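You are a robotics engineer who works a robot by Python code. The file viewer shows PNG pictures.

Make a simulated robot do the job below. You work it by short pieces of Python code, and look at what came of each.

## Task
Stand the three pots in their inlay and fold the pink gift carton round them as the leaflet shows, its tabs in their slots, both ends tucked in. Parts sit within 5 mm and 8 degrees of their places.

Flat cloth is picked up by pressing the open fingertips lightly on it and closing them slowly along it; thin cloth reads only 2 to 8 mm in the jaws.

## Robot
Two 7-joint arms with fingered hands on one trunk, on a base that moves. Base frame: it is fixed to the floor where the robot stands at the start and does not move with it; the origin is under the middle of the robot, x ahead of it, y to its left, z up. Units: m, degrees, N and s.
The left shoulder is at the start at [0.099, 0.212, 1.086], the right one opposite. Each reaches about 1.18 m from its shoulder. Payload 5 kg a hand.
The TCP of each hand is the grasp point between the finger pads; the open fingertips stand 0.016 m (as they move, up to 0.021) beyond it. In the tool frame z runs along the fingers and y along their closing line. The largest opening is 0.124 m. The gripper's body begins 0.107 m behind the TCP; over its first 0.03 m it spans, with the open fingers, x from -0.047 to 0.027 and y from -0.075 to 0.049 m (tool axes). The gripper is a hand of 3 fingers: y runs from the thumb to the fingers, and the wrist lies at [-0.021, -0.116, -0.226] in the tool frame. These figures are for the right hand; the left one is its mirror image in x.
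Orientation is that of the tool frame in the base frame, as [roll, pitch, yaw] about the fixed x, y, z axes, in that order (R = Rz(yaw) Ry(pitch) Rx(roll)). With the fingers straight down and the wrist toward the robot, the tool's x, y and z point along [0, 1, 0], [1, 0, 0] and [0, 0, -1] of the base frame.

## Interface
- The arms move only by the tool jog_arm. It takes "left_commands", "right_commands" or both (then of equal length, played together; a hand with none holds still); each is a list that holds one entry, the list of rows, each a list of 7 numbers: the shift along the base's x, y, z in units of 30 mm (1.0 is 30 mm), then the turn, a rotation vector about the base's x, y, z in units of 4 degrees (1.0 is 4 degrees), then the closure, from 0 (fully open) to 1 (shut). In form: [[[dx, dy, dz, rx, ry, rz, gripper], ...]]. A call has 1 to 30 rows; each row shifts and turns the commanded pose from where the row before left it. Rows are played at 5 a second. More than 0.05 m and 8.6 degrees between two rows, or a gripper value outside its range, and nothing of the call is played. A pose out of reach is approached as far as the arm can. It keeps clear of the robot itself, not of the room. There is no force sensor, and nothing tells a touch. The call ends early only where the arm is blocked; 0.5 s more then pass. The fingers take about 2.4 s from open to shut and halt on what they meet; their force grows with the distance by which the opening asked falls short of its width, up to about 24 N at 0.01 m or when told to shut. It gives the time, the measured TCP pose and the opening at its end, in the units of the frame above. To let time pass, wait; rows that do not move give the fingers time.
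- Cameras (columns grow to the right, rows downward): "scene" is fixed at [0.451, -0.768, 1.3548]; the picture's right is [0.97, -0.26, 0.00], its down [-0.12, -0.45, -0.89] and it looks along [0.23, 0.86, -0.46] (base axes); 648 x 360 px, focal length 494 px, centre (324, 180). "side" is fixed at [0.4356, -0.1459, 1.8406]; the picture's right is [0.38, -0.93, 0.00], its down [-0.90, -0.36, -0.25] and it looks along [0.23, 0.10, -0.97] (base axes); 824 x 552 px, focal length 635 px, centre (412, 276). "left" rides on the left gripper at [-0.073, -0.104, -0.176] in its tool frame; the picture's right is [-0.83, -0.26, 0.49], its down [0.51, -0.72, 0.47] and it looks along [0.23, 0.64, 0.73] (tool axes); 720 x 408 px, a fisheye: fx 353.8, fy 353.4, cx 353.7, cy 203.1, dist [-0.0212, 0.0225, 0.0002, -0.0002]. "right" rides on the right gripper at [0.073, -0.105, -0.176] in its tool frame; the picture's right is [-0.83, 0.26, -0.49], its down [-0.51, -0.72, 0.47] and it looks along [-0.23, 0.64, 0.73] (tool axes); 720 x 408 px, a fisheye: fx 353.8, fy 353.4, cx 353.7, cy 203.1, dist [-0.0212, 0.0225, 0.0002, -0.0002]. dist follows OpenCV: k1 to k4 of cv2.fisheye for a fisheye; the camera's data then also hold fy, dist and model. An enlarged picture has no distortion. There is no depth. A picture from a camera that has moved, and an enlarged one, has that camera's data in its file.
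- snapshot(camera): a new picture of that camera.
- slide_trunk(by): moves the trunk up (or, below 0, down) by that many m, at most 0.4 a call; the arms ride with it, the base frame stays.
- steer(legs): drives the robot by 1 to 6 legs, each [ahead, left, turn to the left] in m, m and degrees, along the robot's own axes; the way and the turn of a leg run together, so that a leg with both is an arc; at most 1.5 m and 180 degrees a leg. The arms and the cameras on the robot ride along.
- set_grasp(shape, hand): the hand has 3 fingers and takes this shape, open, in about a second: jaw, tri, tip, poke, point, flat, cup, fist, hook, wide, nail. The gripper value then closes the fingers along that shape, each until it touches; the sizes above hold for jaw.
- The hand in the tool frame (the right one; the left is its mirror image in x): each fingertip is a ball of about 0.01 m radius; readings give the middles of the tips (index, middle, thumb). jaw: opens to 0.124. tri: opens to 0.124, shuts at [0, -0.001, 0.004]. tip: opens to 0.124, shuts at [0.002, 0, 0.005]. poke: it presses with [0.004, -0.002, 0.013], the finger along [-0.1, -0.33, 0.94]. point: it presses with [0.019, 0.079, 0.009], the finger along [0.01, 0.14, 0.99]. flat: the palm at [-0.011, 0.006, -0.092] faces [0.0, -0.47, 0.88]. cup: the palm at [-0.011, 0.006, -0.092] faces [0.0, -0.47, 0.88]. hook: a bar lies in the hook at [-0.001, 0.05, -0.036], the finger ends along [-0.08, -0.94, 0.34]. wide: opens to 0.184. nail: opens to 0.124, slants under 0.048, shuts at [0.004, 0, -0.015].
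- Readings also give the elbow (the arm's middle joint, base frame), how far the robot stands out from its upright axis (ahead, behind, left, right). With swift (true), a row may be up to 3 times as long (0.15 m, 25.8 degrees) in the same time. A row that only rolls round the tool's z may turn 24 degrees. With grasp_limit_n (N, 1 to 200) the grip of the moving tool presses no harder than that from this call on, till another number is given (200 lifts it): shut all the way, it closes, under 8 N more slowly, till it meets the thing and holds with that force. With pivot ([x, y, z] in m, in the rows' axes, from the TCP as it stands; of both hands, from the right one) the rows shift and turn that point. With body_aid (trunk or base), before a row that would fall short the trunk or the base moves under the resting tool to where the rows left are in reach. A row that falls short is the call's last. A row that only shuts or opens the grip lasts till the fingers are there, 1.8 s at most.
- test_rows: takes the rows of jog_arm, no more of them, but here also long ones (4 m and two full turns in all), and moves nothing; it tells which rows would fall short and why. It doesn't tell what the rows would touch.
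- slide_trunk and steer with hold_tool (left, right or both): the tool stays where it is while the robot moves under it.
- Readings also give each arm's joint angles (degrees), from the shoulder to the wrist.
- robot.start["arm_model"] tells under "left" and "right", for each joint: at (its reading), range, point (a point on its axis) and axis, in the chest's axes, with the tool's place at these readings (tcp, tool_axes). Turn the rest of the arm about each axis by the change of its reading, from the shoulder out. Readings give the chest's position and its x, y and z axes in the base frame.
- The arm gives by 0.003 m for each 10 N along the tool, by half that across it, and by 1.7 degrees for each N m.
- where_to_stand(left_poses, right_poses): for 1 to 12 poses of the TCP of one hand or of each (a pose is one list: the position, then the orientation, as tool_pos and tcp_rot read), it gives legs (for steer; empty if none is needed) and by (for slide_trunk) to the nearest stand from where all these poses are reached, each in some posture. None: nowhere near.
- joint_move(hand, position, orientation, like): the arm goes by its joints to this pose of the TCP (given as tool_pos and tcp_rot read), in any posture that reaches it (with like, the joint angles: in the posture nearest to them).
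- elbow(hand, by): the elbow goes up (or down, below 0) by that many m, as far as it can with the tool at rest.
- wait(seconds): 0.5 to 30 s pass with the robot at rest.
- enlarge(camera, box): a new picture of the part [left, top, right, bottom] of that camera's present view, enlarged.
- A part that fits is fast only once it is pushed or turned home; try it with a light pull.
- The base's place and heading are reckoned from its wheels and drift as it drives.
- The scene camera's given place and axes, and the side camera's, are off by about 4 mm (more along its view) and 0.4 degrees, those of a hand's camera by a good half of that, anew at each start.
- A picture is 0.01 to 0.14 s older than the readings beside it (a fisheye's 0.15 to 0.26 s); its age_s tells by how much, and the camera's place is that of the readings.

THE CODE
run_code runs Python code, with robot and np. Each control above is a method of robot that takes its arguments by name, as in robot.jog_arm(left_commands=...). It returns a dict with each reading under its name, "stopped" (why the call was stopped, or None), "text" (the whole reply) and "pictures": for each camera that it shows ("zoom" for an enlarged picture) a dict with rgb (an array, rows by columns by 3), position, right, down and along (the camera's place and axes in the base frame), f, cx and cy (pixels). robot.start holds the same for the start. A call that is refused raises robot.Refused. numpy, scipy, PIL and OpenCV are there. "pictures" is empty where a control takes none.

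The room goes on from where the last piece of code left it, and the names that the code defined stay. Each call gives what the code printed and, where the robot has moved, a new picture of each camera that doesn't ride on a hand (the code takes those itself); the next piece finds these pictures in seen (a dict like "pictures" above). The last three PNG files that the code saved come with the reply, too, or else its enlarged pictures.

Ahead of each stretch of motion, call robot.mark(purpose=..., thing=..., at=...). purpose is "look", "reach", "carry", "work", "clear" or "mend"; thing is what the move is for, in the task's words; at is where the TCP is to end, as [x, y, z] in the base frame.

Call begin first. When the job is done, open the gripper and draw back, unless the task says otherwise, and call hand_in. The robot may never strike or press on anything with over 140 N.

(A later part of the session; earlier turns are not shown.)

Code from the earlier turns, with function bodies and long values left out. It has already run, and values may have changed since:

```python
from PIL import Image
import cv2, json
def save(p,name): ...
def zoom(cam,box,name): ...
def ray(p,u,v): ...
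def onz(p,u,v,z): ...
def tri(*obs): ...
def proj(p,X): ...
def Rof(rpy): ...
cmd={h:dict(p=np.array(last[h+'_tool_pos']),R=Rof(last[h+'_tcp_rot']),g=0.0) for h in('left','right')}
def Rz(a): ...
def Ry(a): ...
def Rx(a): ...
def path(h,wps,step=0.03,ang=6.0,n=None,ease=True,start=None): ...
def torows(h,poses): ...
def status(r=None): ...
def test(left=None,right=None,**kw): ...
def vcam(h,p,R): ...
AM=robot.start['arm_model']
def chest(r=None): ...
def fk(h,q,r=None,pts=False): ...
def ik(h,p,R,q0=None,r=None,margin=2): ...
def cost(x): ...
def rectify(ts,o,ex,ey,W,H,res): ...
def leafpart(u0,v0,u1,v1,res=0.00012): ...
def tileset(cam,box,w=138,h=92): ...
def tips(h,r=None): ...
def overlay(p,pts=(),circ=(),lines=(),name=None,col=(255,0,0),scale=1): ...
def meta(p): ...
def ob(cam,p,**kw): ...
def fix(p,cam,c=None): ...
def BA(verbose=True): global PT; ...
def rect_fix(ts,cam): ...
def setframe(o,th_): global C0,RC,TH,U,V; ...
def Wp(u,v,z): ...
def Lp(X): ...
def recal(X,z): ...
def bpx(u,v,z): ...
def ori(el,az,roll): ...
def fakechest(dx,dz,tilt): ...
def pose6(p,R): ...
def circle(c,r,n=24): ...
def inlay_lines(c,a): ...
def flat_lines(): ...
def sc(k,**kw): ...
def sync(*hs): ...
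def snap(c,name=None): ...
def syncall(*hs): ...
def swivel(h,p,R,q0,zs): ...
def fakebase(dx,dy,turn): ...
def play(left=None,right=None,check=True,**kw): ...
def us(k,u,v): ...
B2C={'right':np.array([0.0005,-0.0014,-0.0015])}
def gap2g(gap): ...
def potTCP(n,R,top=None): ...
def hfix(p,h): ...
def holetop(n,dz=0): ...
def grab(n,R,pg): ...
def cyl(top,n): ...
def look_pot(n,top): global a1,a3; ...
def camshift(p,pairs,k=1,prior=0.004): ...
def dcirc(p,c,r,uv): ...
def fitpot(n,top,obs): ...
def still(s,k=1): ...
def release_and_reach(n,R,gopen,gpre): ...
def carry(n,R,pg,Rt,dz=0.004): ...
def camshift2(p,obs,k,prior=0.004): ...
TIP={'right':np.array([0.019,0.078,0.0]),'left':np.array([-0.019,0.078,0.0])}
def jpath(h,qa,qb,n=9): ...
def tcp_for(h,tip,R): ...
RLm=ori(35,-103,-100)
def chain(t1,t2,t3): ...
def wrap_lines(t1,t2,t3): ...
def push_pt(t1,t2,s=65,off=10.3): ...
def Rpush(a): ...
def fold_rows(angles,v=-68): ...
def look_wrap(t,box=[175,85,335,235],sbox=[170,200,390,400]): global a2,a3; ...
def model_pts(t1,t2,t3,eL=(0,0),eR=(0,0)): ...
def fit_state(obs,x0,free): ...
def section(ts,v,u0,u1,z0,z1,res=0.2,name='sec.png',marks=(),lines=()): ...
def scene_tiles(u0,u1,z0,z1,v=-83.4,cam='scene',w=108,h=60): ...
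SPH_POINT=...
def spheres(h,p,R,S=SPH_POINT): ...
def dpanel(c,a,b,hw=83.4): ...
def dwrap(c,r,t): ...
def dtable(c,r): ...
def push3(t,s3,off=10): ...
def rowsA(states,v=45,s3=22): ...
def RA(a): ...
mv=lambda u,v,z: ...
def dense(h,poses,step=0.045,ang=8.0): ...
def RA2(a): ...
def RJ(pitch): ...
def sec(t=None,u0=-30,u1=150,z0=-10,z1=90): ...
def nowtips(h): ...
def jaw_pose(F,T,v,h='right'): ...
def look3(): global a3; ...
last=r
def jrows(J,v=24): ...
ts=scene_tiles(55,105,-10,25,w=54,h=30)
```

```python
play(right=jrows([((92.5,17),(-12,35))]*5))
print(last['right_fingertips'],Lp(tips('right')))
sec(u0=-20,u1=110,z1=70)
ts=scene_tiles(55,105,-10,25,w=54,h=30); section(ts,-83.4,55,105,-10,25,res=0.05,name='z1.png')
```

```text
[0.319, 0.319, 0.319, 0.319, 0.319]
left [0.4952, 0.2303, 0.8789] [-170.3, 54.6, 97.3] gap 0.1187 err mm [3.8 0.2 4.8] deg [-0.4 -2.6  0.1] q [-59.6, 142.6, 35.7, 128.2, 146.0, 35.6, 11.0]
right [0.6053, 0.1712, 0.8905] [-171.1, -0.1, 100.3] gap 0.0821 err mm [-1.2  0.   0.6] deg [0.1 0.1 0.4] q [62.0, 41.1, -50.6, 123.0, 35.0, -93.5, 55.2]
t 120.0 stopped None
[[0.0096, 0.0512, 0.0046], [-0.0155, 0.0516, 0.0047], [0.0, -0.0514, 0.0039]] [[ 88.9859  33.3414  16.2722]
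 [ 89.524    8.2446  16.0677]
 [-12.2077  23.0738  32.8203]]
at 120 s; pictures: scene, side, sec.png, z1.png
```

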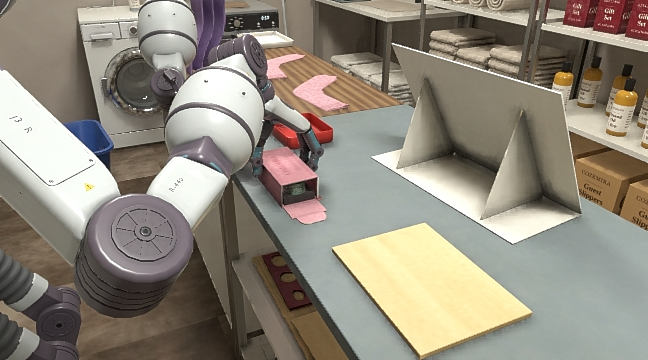

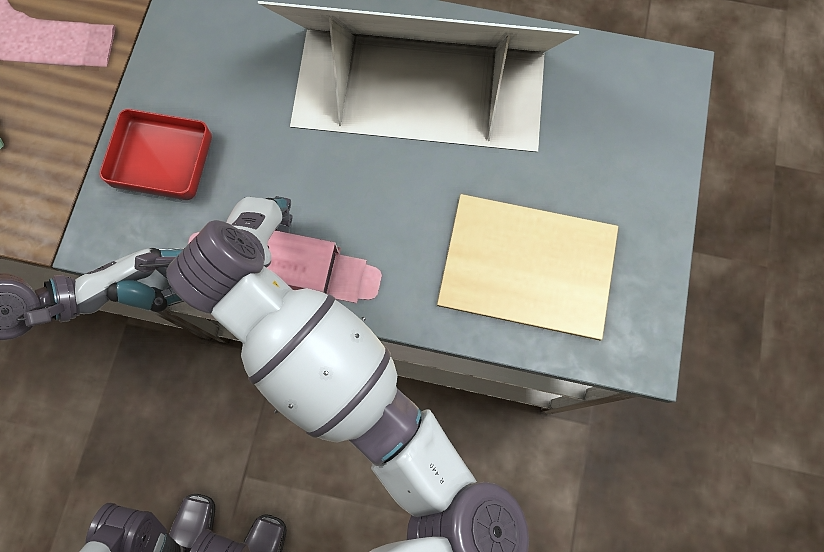

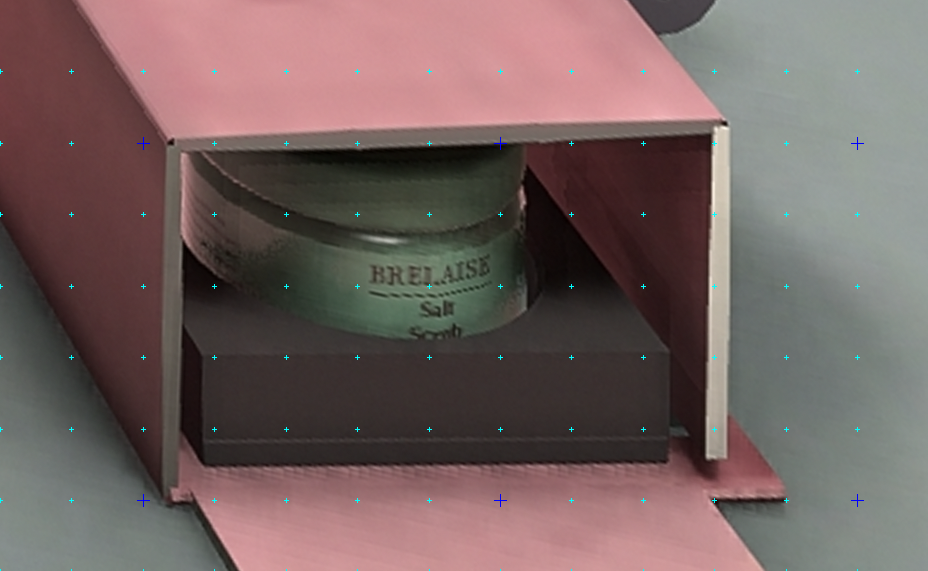

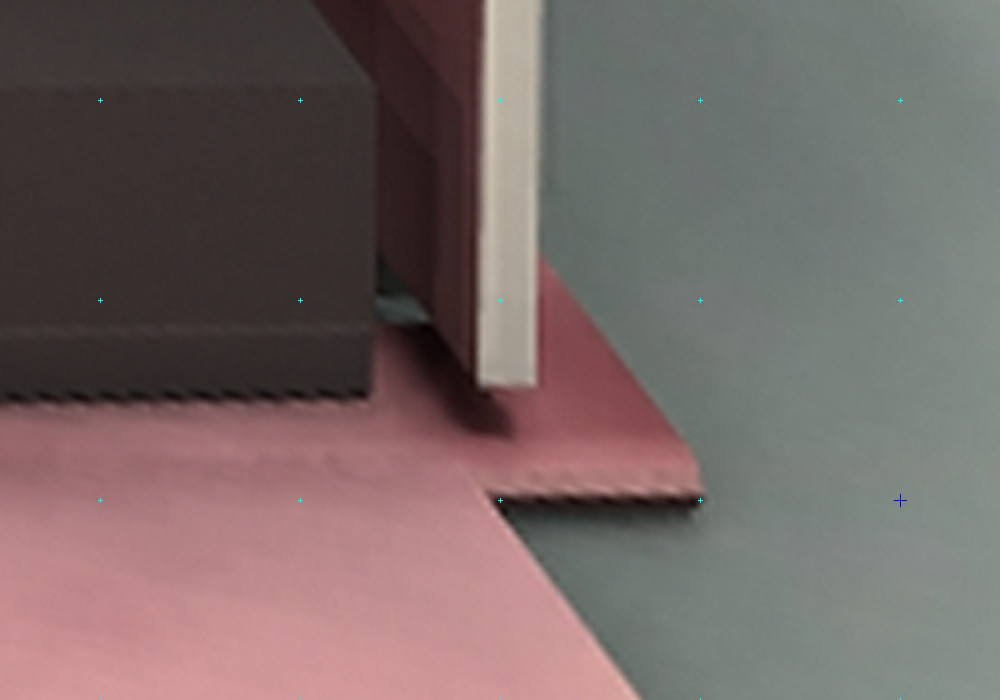

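```python
a2=zoom('side',[290,225,390,310],'z2.png'); Image.fromarray(cv2.resize(a2['rgb'],None,fx=1.5,fy=1.5,interpolation=cv2.INTER_CUBIC)).save('z2.png')
a3=zoom('scene',[272,170,336,228],'z3.png'); Image.fromarray(cv2.resize(a3['rgb'],None,fx=2.4,fy=2.4,interpolation=cv2.INTER_CUBIC)).save('z3.png')
a1=zoom('right',[130,150,330,330],'z1.png'); Image.fromarray(cv2.resize(a1['rgb'],None,fx=1.5,fy=1.5,interpolation=cv2.INTER_CUBIC)).save('z1.png')
```

```text
at 120 s; pictures: z2.png, z3.png, z1.png
```

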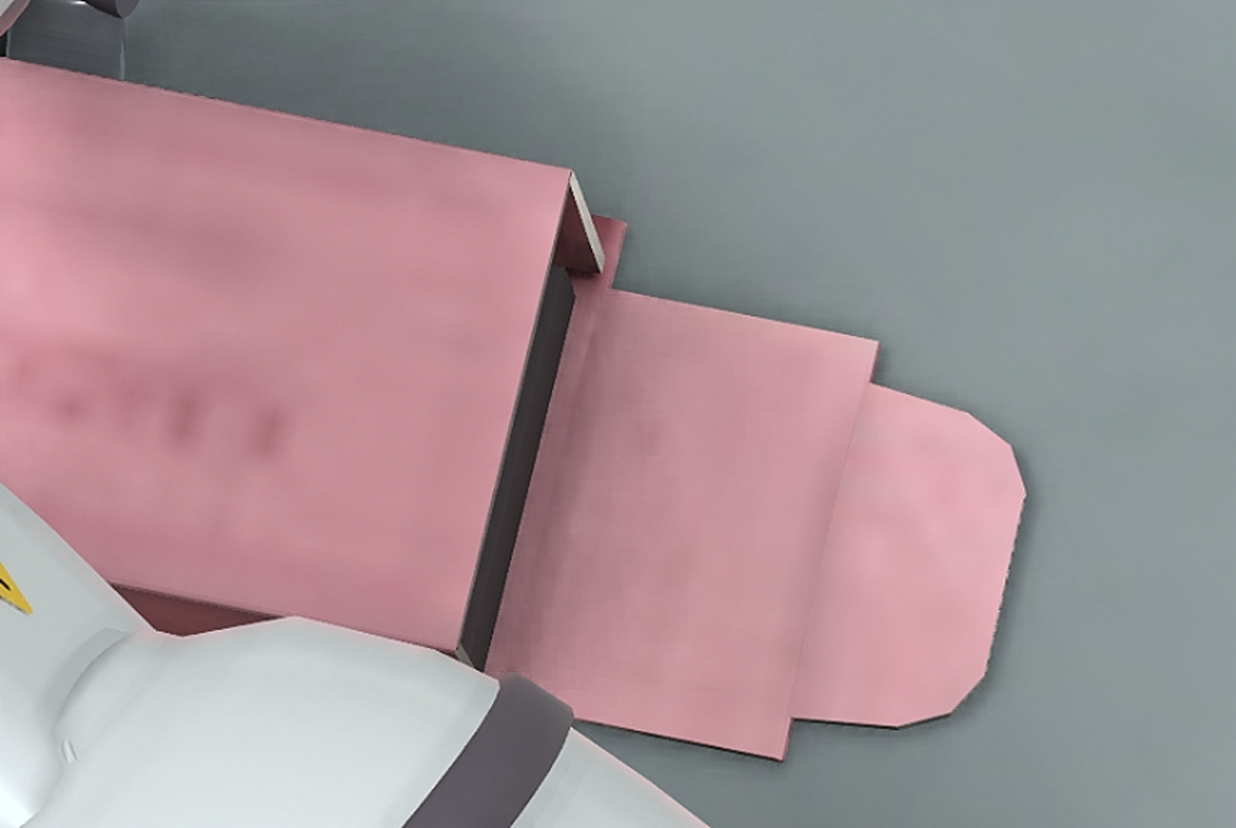

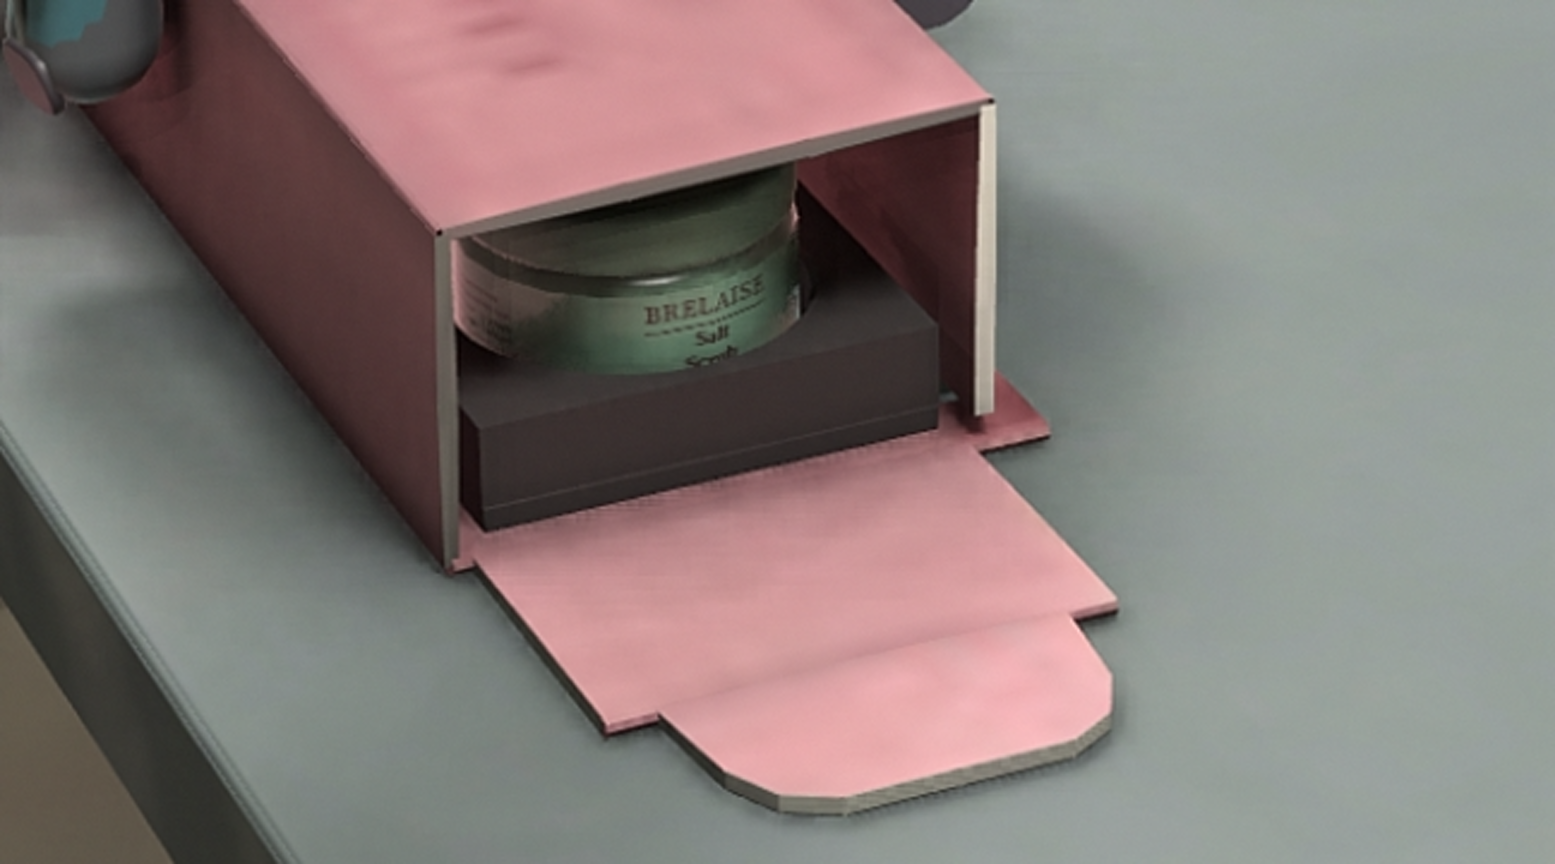

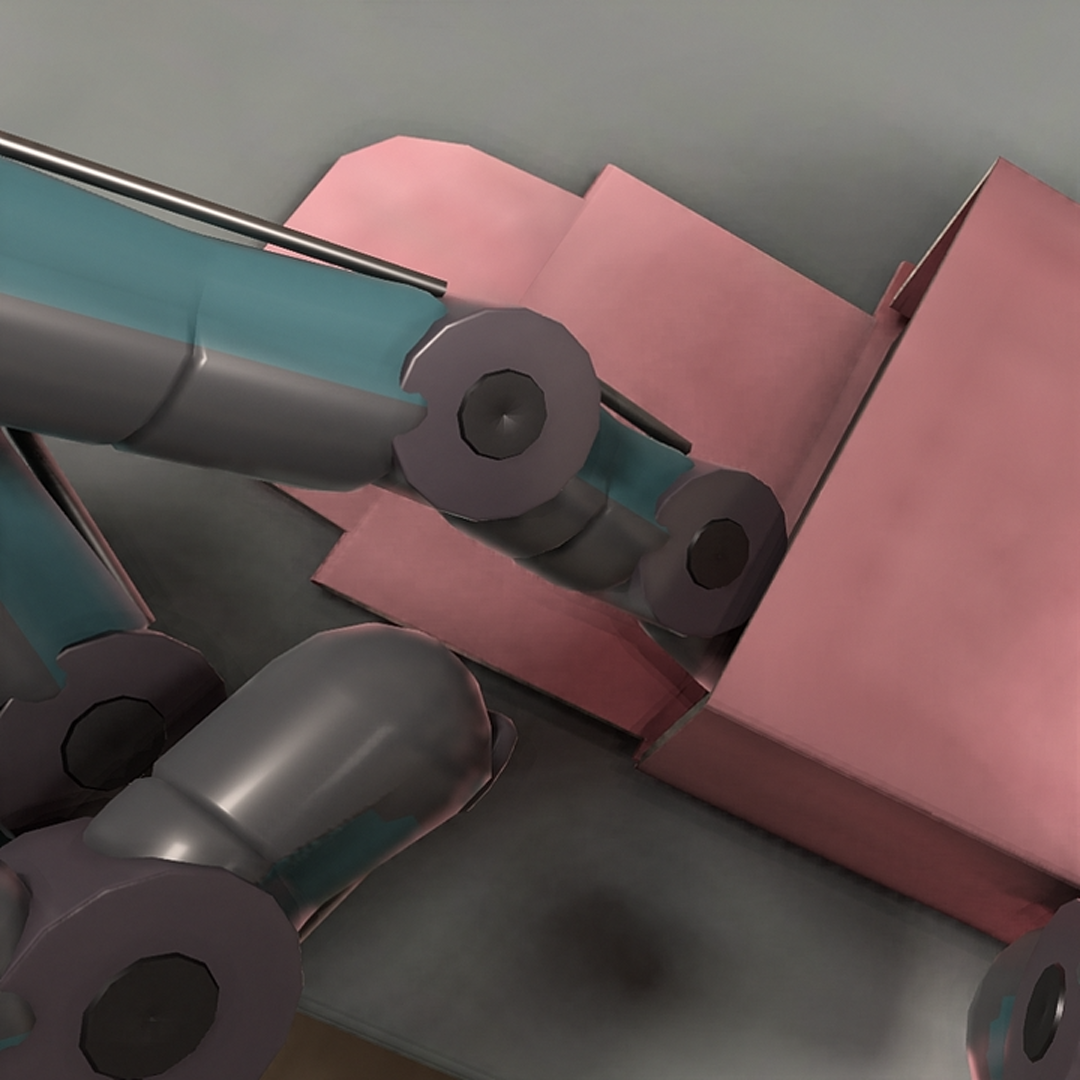

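```python
D2=fix(a2,'side');S3=fix(a3,'scene')
Q={n:tri((D2,*us(1.5,*a)),(S3,*us(2.4,*b))) for n,a,b in[('tf',(1026,495),(1076,740)),('tn',(986,672),(847,797)),('C3',(571,170),(991,100)),('C2',(457,650),(438,233)),('wo',(605,264),(994,412)),('wi',(600,273),(974,416)),('ff',(879,341),(1116,597)),('fn',(783,758),(607,722)),('far',(627,223),(1048,422))]}
for n,(X,e) in Q.items(): print(n,Lp(X).round(1),e)
H=fix(a1,'right')
for n,uv,z in[('ffL',(610,164),0),('fnL',(312,579),0),('farL',(900,262),0)]: print(n,Lp(onz(H,*us(1.5,*uv),C0[2]+0.00125)).round(1))
```

```text
tf [  59.2 -157.7    1.5] [0.4, 0.4]
tn [  28.4 -157.9    1.4] [0.2, 0.2]
C3 [ 82.6 -81.2  51.7] [0.1, 0.1]
C2 [  4.2 -82.4  49.6] [0.0, 0.0]
wo [ 82.1 -81.7   4.7] [0.5, 0.5]
wi [ 80.  -81.1   4.4] [0.0, 0.0]
ff [  79.1 -128.2    1.7] [0.0, 0.0]
fn [   7.7 -129.1    1.4] [0.1, 0.1]
far [ 90. -83.   2.] [0.1, 0.1]
ffL [ 74.6 127.6   1.2]
fnL [  2.4 127.    1.2]
farL [85.6 82.8  1.2]
at 120 s; pictures: none, as the robot has not moved
```

```python
# carton frame anew: right end moved +4.4 mm, left end -0.3 mm
setframe(Wp(2.1,1.0,0.2),TH+np.arctan2(4.7,258))
for n,(X,e) in Q.items(): print(n,Lp(X).round(1),end='; ')
def sph_jaw(span):
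    y=span/2; S=[[8,y,5,9.5],[8,y+7,-14,12],[8,y+8,-42,13],[12,40,-92,14],[-16,y,5,9.5],[-16,y+7,-14,12],[-16,y+8,-42,13],[-12,40,-90,14],[8,(y+48)/2,-67,11],[-16,(y+48)/2,-67,11],[0,-y,4,10.5],[0,-y-3,-17,14],[0,-(y+48)/2,-55,17],[0,-35,-100,22]]
    return np.r_[np.array(S,float),SPH_POINT[13:],[[35,-105,-185,12]]]
def handgap(a,b):
    d=np.linalg.norm(a[0][:,None]-b[0][None],axis=2)-a[1][:,None]-b[1][None]; i=np.unravel_index(d.argmin(),d.shape); return round(float(d.min()),1),(int(i[0]),int(i[1]))
RS=spheres('right',cmd['right']['p'],cmd['right']['R'],sph_jaw(103))
print(); print('left cmd tip',Lp(cmd['left']['p']-B2C['left']+RLm.apply(TIP['left'])),Lp(tips('left'))[0])
def lpose(u,v,z,R=None): R=R or RLm; return (tcp_for('left',Wp(u,v,z),R),R,0)
RL2=ori(38,-103,-100)
wp=[lpose(16,77,26),lpose(17,84,29),lpose(22,100,37),lpose(40,102,62,RL2),lpose(66,78,69,RL2),lpose(70,70,64,RL2),lpose(70,70,55,RL2)]
for p,R,g in wp: print(handgap(spheres('left',p,R),RS),end=' ')
test(left=dense('left',wp))
for R in(ori(35,-103,-100),ori(40,-103,-110),ori(35,-90,-100)):
    w=[lpose(39,175,9,R),lpose(39,150,55,R),lpose(39,105,80,R),lpose(39,97,52,R),lpose(39,88,36,R)]
    print([handgap(spheres('left',p,R_),RS) for p,R_,g in w],[dtable(*spheres('left',p,R_))[1:].min().round(1) for p,R_,g in w]); test(left=wp[:5]+w)
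```

```text
tf [  54.2 -159.7    1.3]; tn [  23.4 -159.3    1.2]; C3 [ 79.  -83.7  51.5]; C2 [  0.6 -83.4  49.4]; wo [ 78.5 -84.1   4.5]; wi [ 76.4 -83.5   4.2]; ff [  74.6 -130.5    1.5]; fn [   3.2 -130.2    1.2]; far [ 86.3 -85.5   1.8]; 
left cmd tip [14.2763 77.3436 18.1   ] [16.3892 75.1939 25.5853]
(41.4, (0, 10)) (47.8, (0, 10)) (62.6, (0, 11)) (67.7, (0, 12)) (41.1, (0, 2)) (32.0, (0, 2)) (32.4, (0, 2)) every row is in reach
left fingertips at the last pose, as now bent (base frame): [[0.627, 0.223, 0.916], [0.538, 0.29, 0.944], [0.588, 0.243, 0.944]]
[(136.0, (0, 0)), (112.0, (0, 12)), (65.9, (0, 12)), (66.4, (0, 11)), (61.2, (0, 11))] [np.float64(-5.3), np.float64(40.7), np.float64(65.7), np.float64(37.7), np.float64(21.7)]
every row is in reach
left fingertips at the last pose, as now bent (base frame): [[0.593, 0.235, 0.897], [0.504, 0.304, 0.921], [0.554, 0.256, 0.924]]
[(132.0, (17, 18)), (98.7, (7, 18)), (50.1, (7, 18)), (65.7, (17, 18)), (54.9, (17, 18))] [np.float64(6.6), np.float64(52.6), np.float64(77.6), np.float64(49.6), np.float64(33.6)]
left hand would fall short: row 8, 9, 10 (row 8: joint 2, 5 at its end (1 is at the shoulder); short by 0.036 m and 1.0 degrees; another posture of the arm reaches the last pose; with body_aid the robot looks for a place from which the rows are in reach)
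left fingertips at the last pose, as now bent (base frame): [[0.593, 0.235, 0.897], [0.502, 0.291, 0.94], [0.556, 0.249, 0.931]]
[(136.0, (0, 0)), (107.4, (7, 18)), (60.9, (7, 18)), (64.8, (6, 12)), (57.7, (6, 11))] [np.float64(-5.3), np.float64(40.7), np.float64(65.7), np.float64(37.7), np.float64(21.7)]
every row is in reach
left fingertips at the last pose, as now bent (base frame): [[0.593, 0.235, 0.897], [0.491, 0.282, 0.921], [0.55, 0.247, 0.924]]
at 120 s; pictures: scene, side
```

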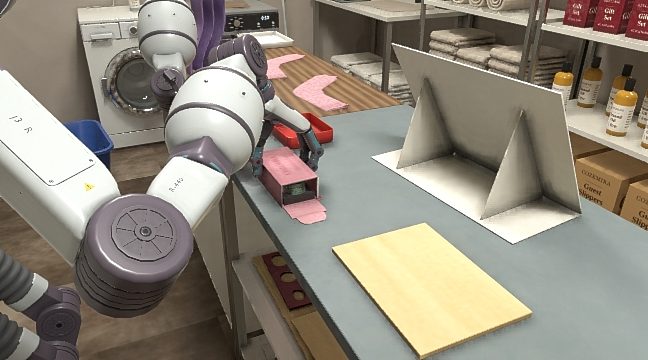

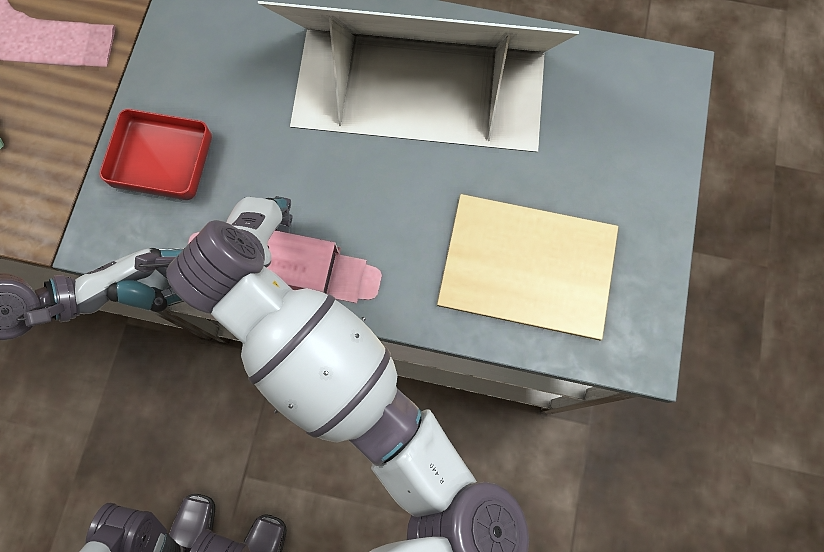

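```python
import inspect, time
from PIL import Image
ims={}
for c in ['scene','side','left','right']:
    r=robot.snapshot(camera=c); ims[c]=r['pictures'][c]
W=Image.new('RGB',(1472,552))
W.paste(Image.fromarray(ims['scene']['rgb']),(0,0)); W.paste(Image.fromarray(ims['side']['rgb']),(648,0)); W.save('a.png')
W=Image.new('RGB',(1440,408))
W.paste(Image.fromarray(ims['left']['rgb']),(0,0)); W.paste(Image.fromarray(ims['right']['rgb']),(720,0)); W.save('b.png')
print(r['text'][:3000])
```

```text
taken
at 120 s; pictures: a.png, b.png
```

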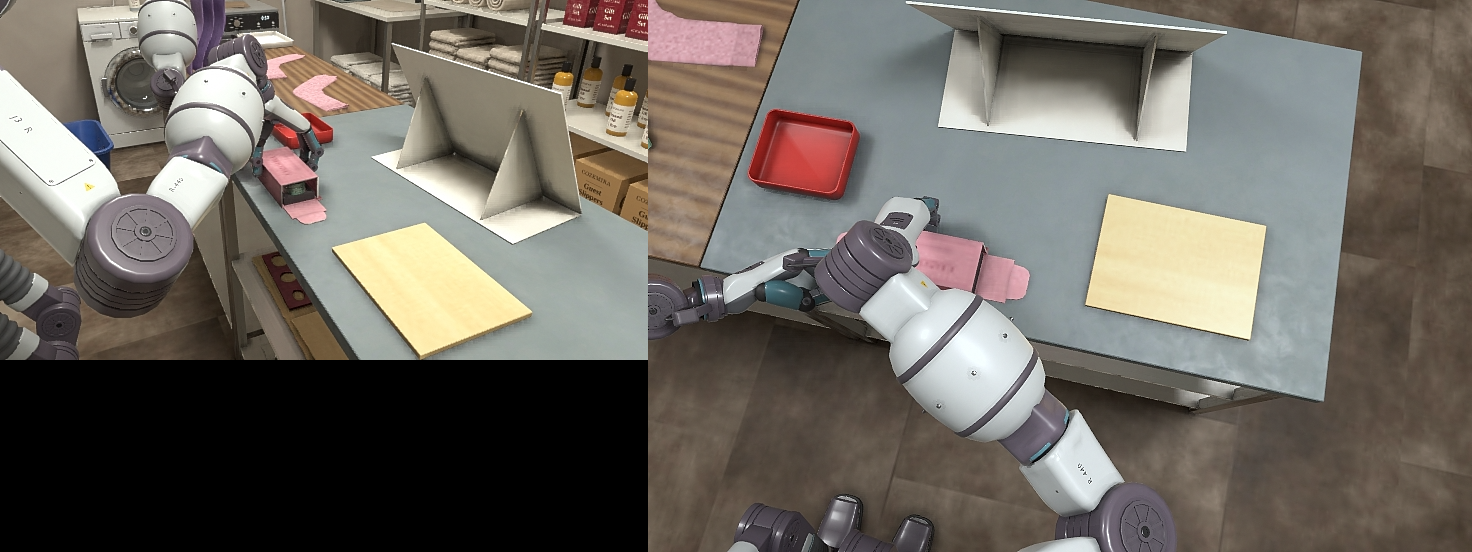

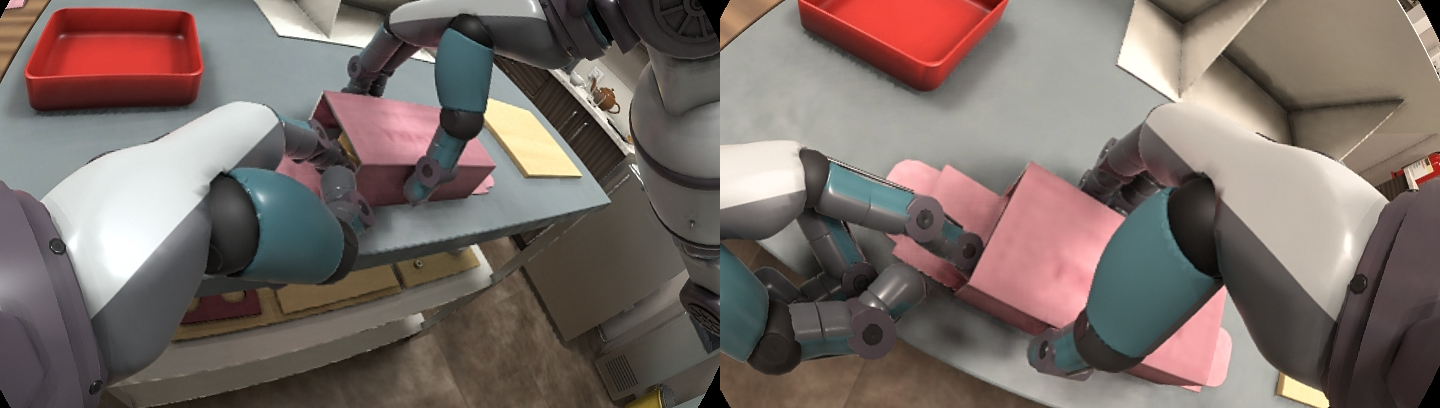

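```python
im0=sec(u0=-30,u1=130); Image.fromarray(im0).save('s0.png')
robot.mark(purpose='reach',thing="top of the gift carton, over the tabs",at=[float(x) for x in wp[5][0]])
play(left=still(dense('left',wp[:6])))
im1=sec(u0=-30,u1=130)
a=zoom('right',[130,120,400,340],'zr.png')
print(Lp(tips('left')),Lp(tips('right')))
```

```text
left [0.5466, 0.2281, 0.9217] [-167.5, 50.6, 103.7] gap 0.0 err mm [-0.3  0.6  1.5] deg [ 0.3  0.1 -0.2] q [-50.5, 146.9, 35.6, 127.5, 161.5, 33.5, 9.1]
right [0.6064, 0.1706, 0.8895] [-171.1, -0.1, 100.3] gap 0.0839 err mm [-0.1 -0.6 -0.4] deg [0.1 0.1 0.4] q [62.0, 41.1, -50.6, 123.0, 35.0, -93.6, 55.2]
t 121.9 stopped None
[[ 67.0312  67.8535  63.9182]
 [ -5.824  151.2077  93.0883]
 [ 34.1887  94.9893  93.2854]] [[ 88.4261  29.9549  15.0722]
 [ 88.507    4.8525  14.8677]
 [-14.8742  21.2565  30.9103]]
at 122 s; pictures: scene, side, s0.png, sec.png, zr.png
```

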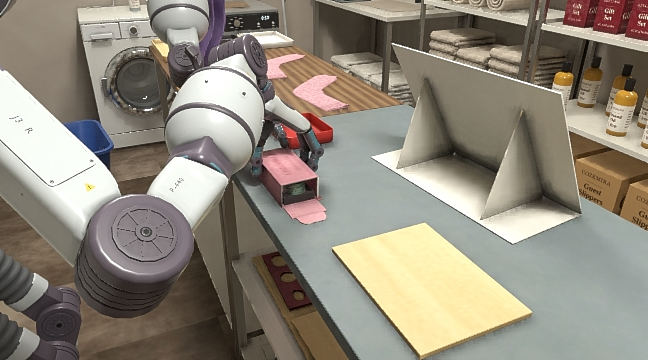

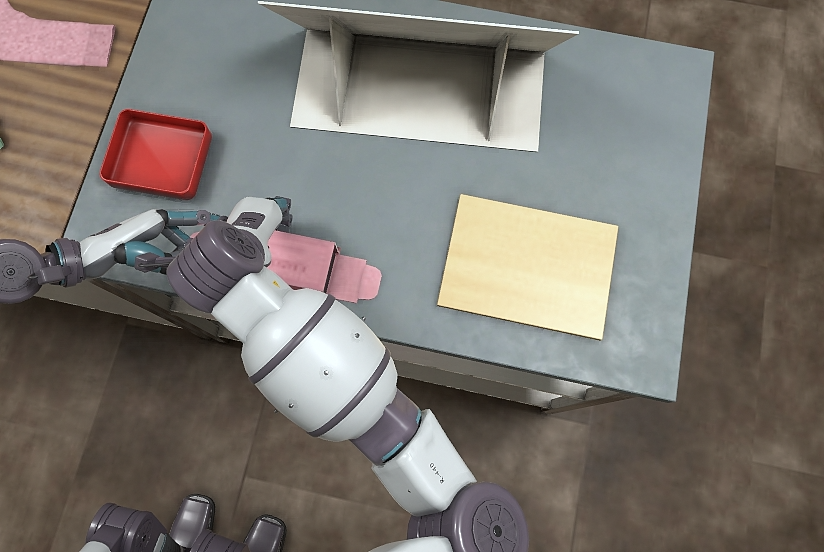

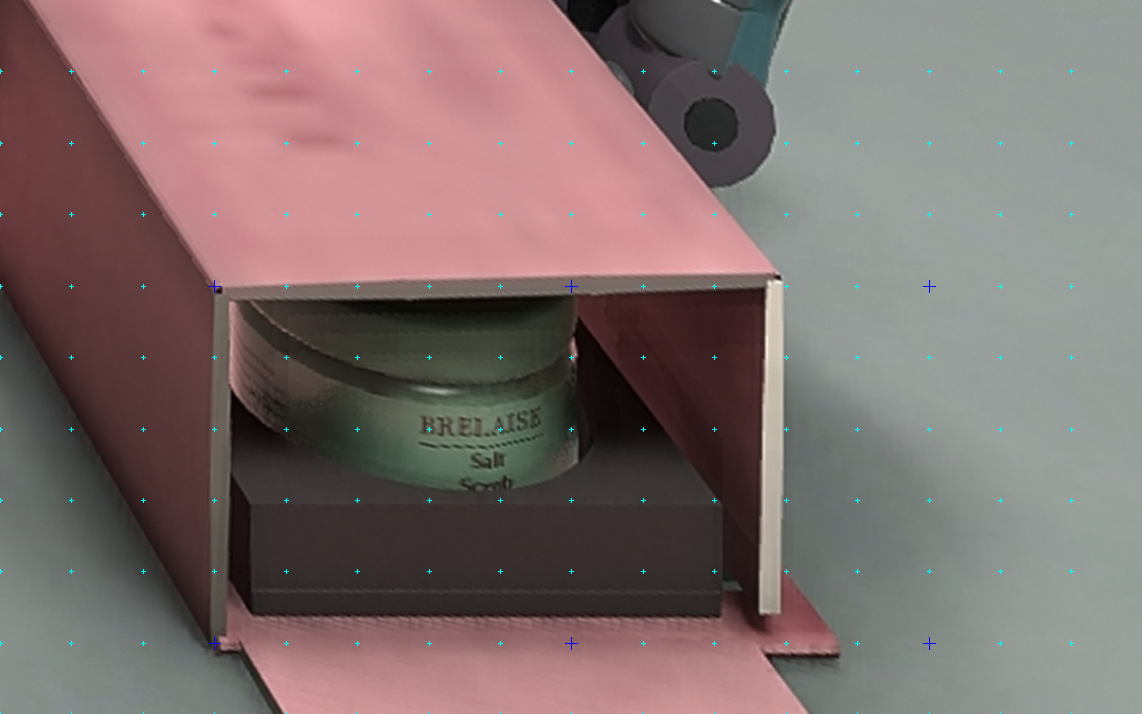

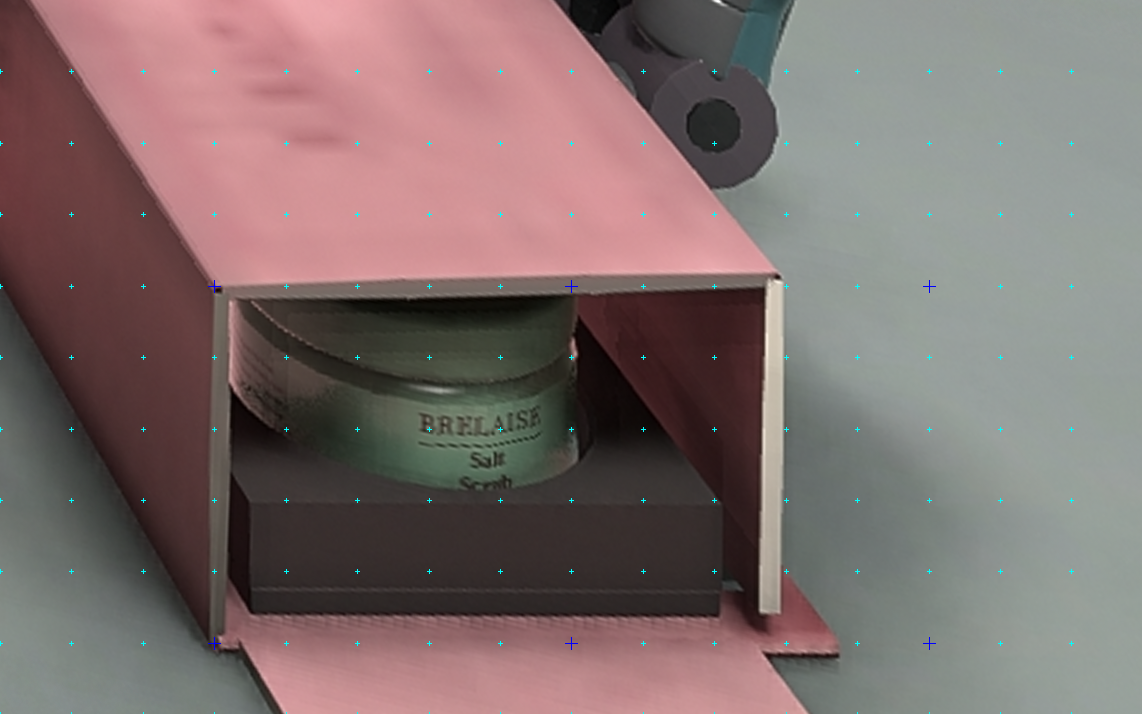

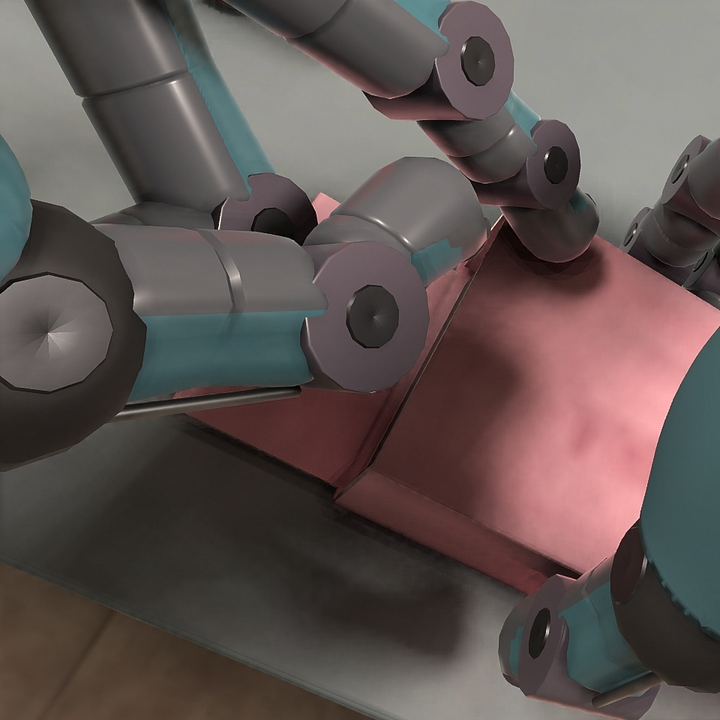

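```python
robot.mark(purpose='work',thing="press the gift carton's tabs home in their slots",at=[float(x) for x in lpose(72,70,55,RL2)[0]])
play(left=still([lpose(72,70,59,RL2),lpose(72,70,55,RL2)]))
im2=sec(u0=-30,u1=130)
a=zoom('right',[130,120,400,340],'zr.png')
print(Lp(tips('left')),Lp(tips('right')))
```

```text
left [0.5481, 0.2289, 0.9137] [-168.8, 51.0, 102.9] gap 0.0 err mm [-0.7  1.   2.5] deg [ 0.1 -0.8 -0. ] q [-51.9, 146.7, 35.8, 126.9, 159.9, 34.5, 9.0]
right [0.6061, 0.1711, 0.8894] [-171.1, -0.1, 100.3] gap 0.0839 err mm [-0.4 -0.1 -0.5] deg [0.1 0.1 0.4] q [62.0, 41.1, -50.6, 123.0, 35.0, -93.6, 55.2]
t 122.9 stopped None
[[ 70.2075  68.1221  59.5197]
 [ -4.9105 151.9309  84.7339]
 [ 35.2957  95.862   85.8761]] [[ 88.2269  30.5029  14.9722]
 [ 88.3077   5.4005  14.7677]
 [-15.0734  21.8045  30.8103]]
at 123 s; pictures: scene, side, sec.png, zr.png
```

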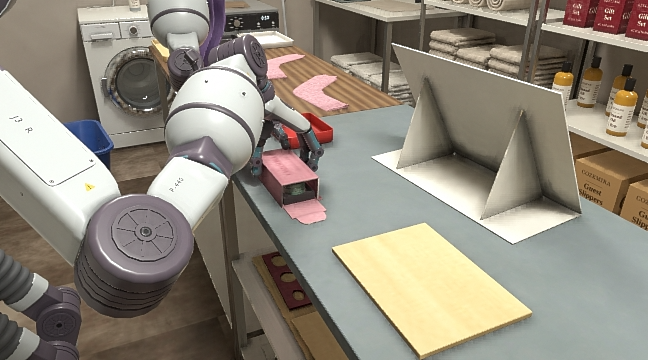

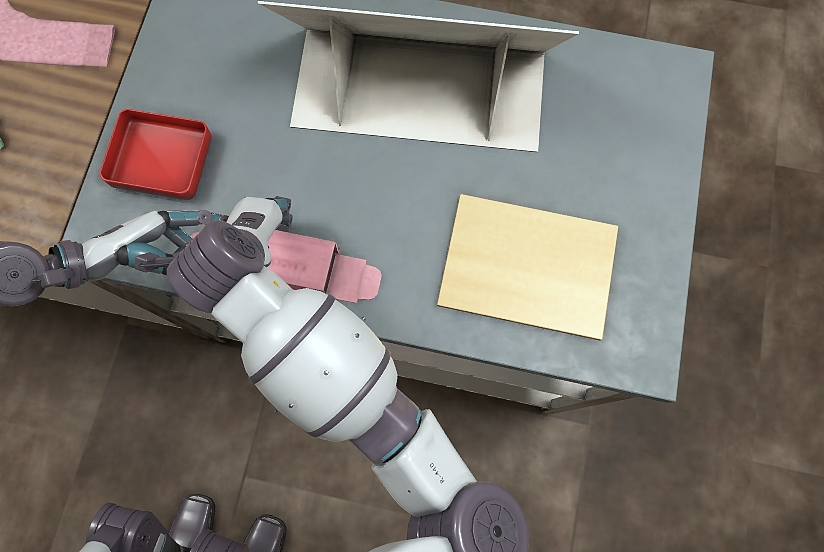

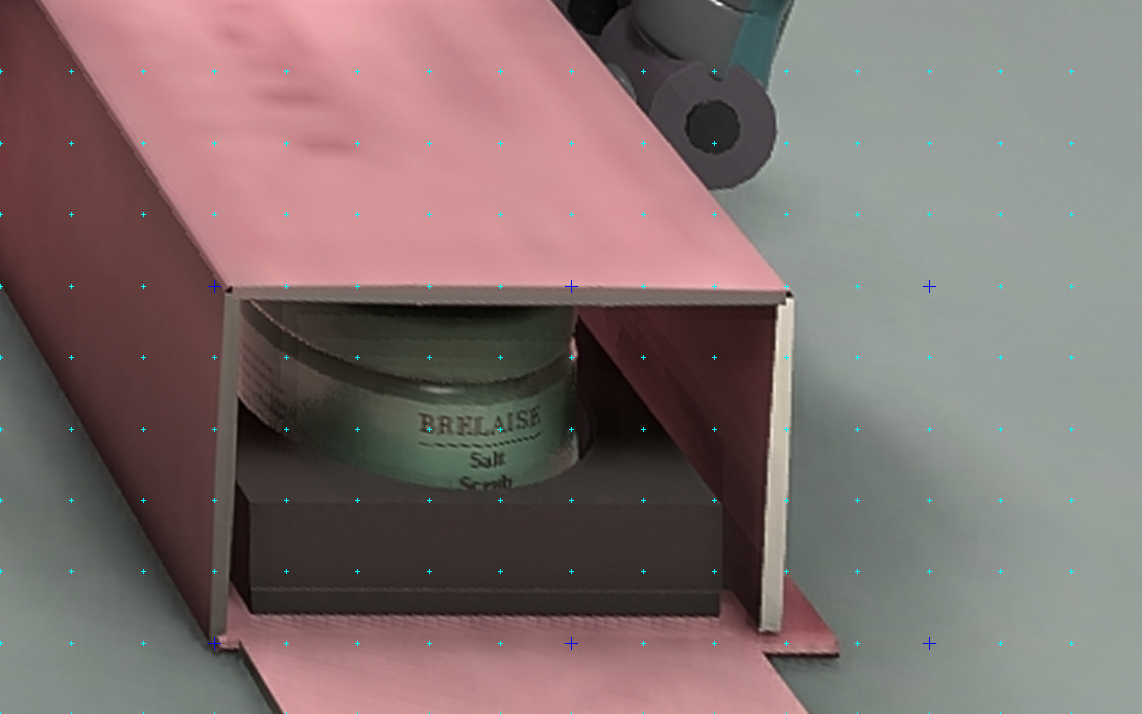

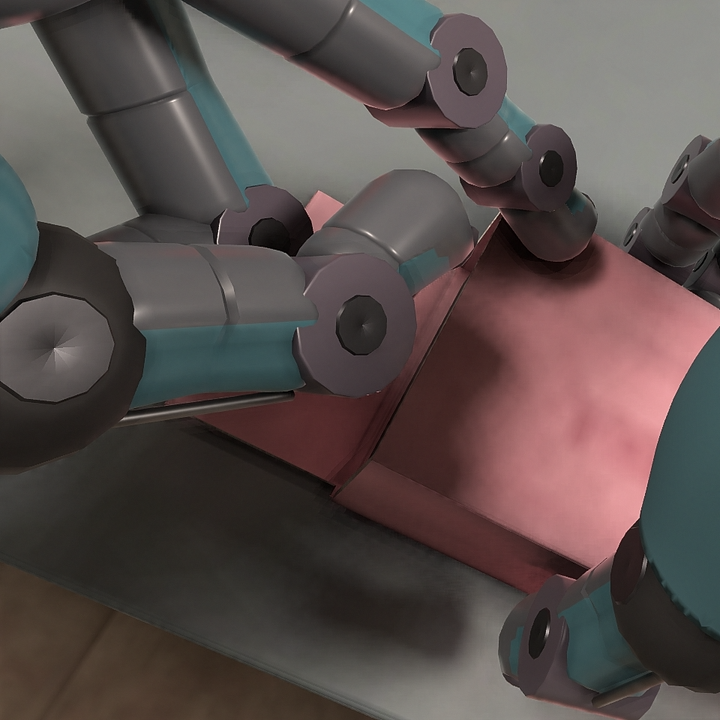

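```python
print(np.array(AM['left']['range']).T, np.array(AM['right']['range']).T)
KP=[(39,175,10),(39,155,12),(39,145,50),(39,112,78),(39,98,55),(39,88,36)]
def margin(h,q):
    rg=np.array(AM[h]['range'],float); return np.minimum(q-rg[:,0],rg[:,1]-q).min()
qA=np.array(last['left_joint angles']); qB=np.array([35,40,-49,135,16,-53,98.])
for el in (35,42):
  for az in (-80,-90,-100):
    for roll in (-100,-115,-130,-150):
        R=ori(el,az,roll); out=[]
        for q0 in (qA,qB):
            q=q0.copy(); worst=0; mm=99
            for k in KP:
                q,e1,e2=ik('left',tcp_for('left',Wp(*k),R),R,q); worst=max(worst,e1,e2); mm=min(mm,margin('left',q))
            out.append((round(worst,1),round(mm),np.round(q).astype(int).tolist()))
        c,rr_=spheres('left',tcp_for('left',Wp(39,165,10),R),R)
        print(el,az,roll,'tab',round(dtable(c[1:],rr_[1:]).min(),1),out)
```

```text
[[ -66.  -23. -147.    2. -164. -115. -172.]
 [ 170.  147.  147.  144.  164.  115.  172.]] [[ -66.  -23. -147.    2. -164. -115. -172.]
 [ 170.  147.  147.  144.  164.  115.  172.]]
35 -80 -100 tab -4.3 [(np.float64(15.6), 2, [-64, 145, 41, 133, 162, 58, 12]), (np.float64(0.0), 5, [32, 32, -46, 134, 3, -64, 105])]
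35 -80 -115 tab 9.5 [(np.float64(18.1), 2, [-64, 145, 42, 133, 162, 55, 25]), (np.float64(0.0), 5, [37, 27, -46, 135, 7, -79, 115])]
35 -80 -130 tab 10.2 [(np.float64(23.0), 2, [-64, 145, 43, 132, 162, 51, 39]), (np.float64(0.0), 6, [42, 22, -46, 134, 14, -93, 126])]
35 -80 -150 tab 10.7 [(np.float64(30.1), 2, [-54, 145, 39, 128, 162, 27, 67]), (np.float64(0.0), 4, [49, 16, -43, 129, 26, -106, 141])]
35 -90 -100 tab -4.3 [(np.float64(1.5), 2, [-62, 145, 40, 132, 162, 53, 8]), (np.float64(0.0), 7, [37, 39, -48, 133, 16, -55, 100])]
35 -90 -115 tab 9.5 [(np.float64(10.5), 2, [-61, 145, 39, 132, 162, 49, 22]), (np.float64(0.0), 6, [41, 34, -47, 134, 20, -71, 110])]
35 -90 -130 tab 10.2 [(np.float64(18.6), 2, [-57, 145, 38, 131, 162, 40, 38]), (np.float64(0.0), 7, [46, 29, -46, 134, 26, -86, 121])]
35 -90 -150 tab 10.7 [(np.float64(26.7), 2, [-51, 145, 37, 127, 162, 20, 62]), (np.float64(0.0), 10, [52, 22, -44, 129, 36, -101, 136])]
35 -100 -100 tab -4.3 [(np.float64(0.0), 4, [-58, 143, 36, 130, 156, 40, 9]), (np.float64(0.0), 10, [44, 46, -52, 130, 30, -45, 92])]
35 -100 -115 tab 9.5 [(np.float64(6.1), 2, [-54, 145, 36, 131, 162, 38, 20]), (np.float64(0.0), 8, [45, 40, -48, 132, 33, -63, 102])]
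35 -100 -130 tab 10.2 [(np.float64(14.3), 2, [-52, 145, 35, 130, 162, 30, 35]), (np.float64(0.0), 9, [49, 34, -47, 132, 37, -79, 113])]
35 -100 -150 tab 10.7 [(np.float64(23.4), 2, [-49, 145, 36, 126, 162, 14, 57]), (np.float64(0.0), 13, [55, 27, -46, 128, 45, -95, 129])]
42 -80 -100 tab 0.5 [(np.float64(17.1), 2, [-64, 145, 41, 133, 162, 58, 8]), (np.float64(0.0), 5, [37, 31, -49, 135, 3, -73, 104])]
42 -80 -115 tab 11.2 [(np.float64(22.2), 2, [-64, 145, 41, 133, 162, 56, 21]), (np.float64(0.0), 5, [41, 25, -49, 135, 7, -89, 114])]
42 -80 -130 tab 11.7 [(np.float64(28.9), 2, [-64, 145, 42, 132, 162, 51, 35]), (np.float64(0.0), 7, [46, 19, -48, 132, 13, -101, 125])]
42 -80 -150 tab 12.1 [(np.float64(36.5), 2, [-55, 145, 39, 127, 162, 26, 65]), (np.float64(0.0), 2, [60, 20, -53, 127, 32, -109, 151])]
42 -90 -100 tab 0.5 [(np.float64(6.9), 2, [-62, 145, 39, 133, 162, 54, 5]), (np.float64(0.0), 6, [41, 38, -50, 134, 15, -64, 98])]
42 -90 -115 tab 11.2 [(np.float64(16.1), 2, [-61, 145, 39, 133, 162, 50, 18]), (np.float64(0.0), 6, [44, 32, -49, 135, 18, -80, 109])]
42 -90 -130 tab 11.7 [(np.float64(24.5), 2, [-57, 145, 38, 131, 162, 41, 34]), (np.float64(0.0), 7, [49, 26, -48, 133, 23, -95, 120])]
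42 -90 -150 tab 12.1 [(np.float64(33.1), 2, [-52, 145, 37, 127, 162, 21, 60]), (np.float64(0.0), 2, [55, 19, -47, 127, 33, -108, 136])]
42 -100 -100 tab 0.5 [(np.float64(2.5), 2, [-55, 145, 35, 131, 162, 41, 3]), (np.float64(0.0), 9, [46, 44, -52, 132, 29, -55, 90])]
42 -100 -115 tab 11.2 [(np.float64(11.6), 2, [-54, 145, 35, 131, 162, 39, 17]), (np.float64(0.0), 7, [48, 38, -50, 133, 30, -72, 101])]
42 -100 -130 tab 11.7 [(np.float64(20.2), 2, [-52, 145, 35, 130, 162, 31, 31]), (np.float64(0.0), 9, [52, 31, -49, 132, 33, -88, 113])]
42 -100 -150 tab 12.1 [(np.float64(29.8), 2, [-49, 145, 36, 126, 162, 15, 54]), (np.float64(0.0), 7, [57, 23, -47, 127, 40, -104, 128])]
at 123 s; pictures: none, as the robot has not moved
```

```python
print(last['left_elbow'], last['right_elbow'], chest()[0])
RF=ori(38,-90,-115)
for k in [(39,185,40),(39,175,90)]:
    pB=tcp_for('left',Wp(*k),RF)
    qb,e1,e2=ik('left',pB,RF,qB); P,O,J=fk('left',qb,pts=True); print(k,np.round(qb),e1,e2,np.round(J,3))
P,O,J=fk('left',qA,pts=True); print(np.round(J,3))
for t in np.linspace(0,1,11):
    q=qA+(qb-qA)*t; P,O,J=fk('left',q,pts=True); print(round(t,1),np.round(Lp(P+O.apply(TIP['left']))),np.round(J[3],2),np.round(J[6],2),round(np.degrees((O*RF.inv()).magnitude())))
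```

```text
[0.3934, 0.7242, 1.3652] [0.3597, -0.2529, 1.003] [0.0267 0.2176 1.292 ]
(39, 185, 40) [ 37.  47. -40. 138.  28. -66. 108.] 3.352037762604205e-05 2.6882847031550085e-05 [[0.03  0.347 1.284]
 [0.02  0.43  1.284]
 [0.032 0.537 1.19 ]
 [0.093 0.775 0.959]
 [0.195 0.674 0.981]
 [0.357 0.439 1.075]
 [0.391 0.419 1.037]]
(39, 175, 90) [ 43.  45. -39. 141.  32. -73. 110.] 5.184023181513921e-05 4.298329092859965e-05 [[0.03  0.347 1.284]
 [0.02  0.43  1.284]
 [0.042 0.535 1.189]
 [0.126 0.769 0.962]
 [0.221 0.665 1.001]
 [0.359 0.429 1.125]
 [0.393 0.409 1.087]]
[[0.03  0.347 1.284]
 [0.02  0.43  1.284]
 [0.126 0.522 1.316]
 [0.393 0.721 1.364]
 [0.43  0.628 1.258]
 [0.435 0.411 1.05 ]
 [0.467 0.379 1.019]]
0.0 [70. 68. 57.] [0.39 0.72 1.36] [0.47 0.38 1.02] 26
0.1 [ 84. 151.  95.] [0.32 0.78 1.41] [0.47 0.47 1.06] 26
0.2 [ 74. 226. 117.] [0.24 0.84 1.42] [0.45 0.54 1.08] 24
0.3 [ 49. 286. 122.] [0.15 0.87 1.41] [0.42 0.59 1.1 ] 22
0.4 [ 18. 326. 110.] [0.08 0.9  1.37] [0.38 0.62 1.09] 21
0.5 [-10. 344.  86.] [0.02 0.91 1.31] [0.36 0.63 1.08] 19
0.6 [-27. 340.  59.] [-0.01  0.91  1.23] [0.35 0.62 1.06] 18
0.7 [-29. 316.  36.] [-0.02  0.89  1.15] [0.35 0.59 1.05] 16
0.8 [-15. 276.  29.] [0.01 0.86 1.07] [0.36 0.54 1.04] 13
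0.9 [ 10. 226.  44.] [0.06 0.82 1.01] [0.38 0.48 1.06] 8
1.0 [ 37. 172.  88.] [0.13 0.77 0.96] [0.39 0.41 1.09] 0
at 123 s; pictures: none, as the robot has not moved
```

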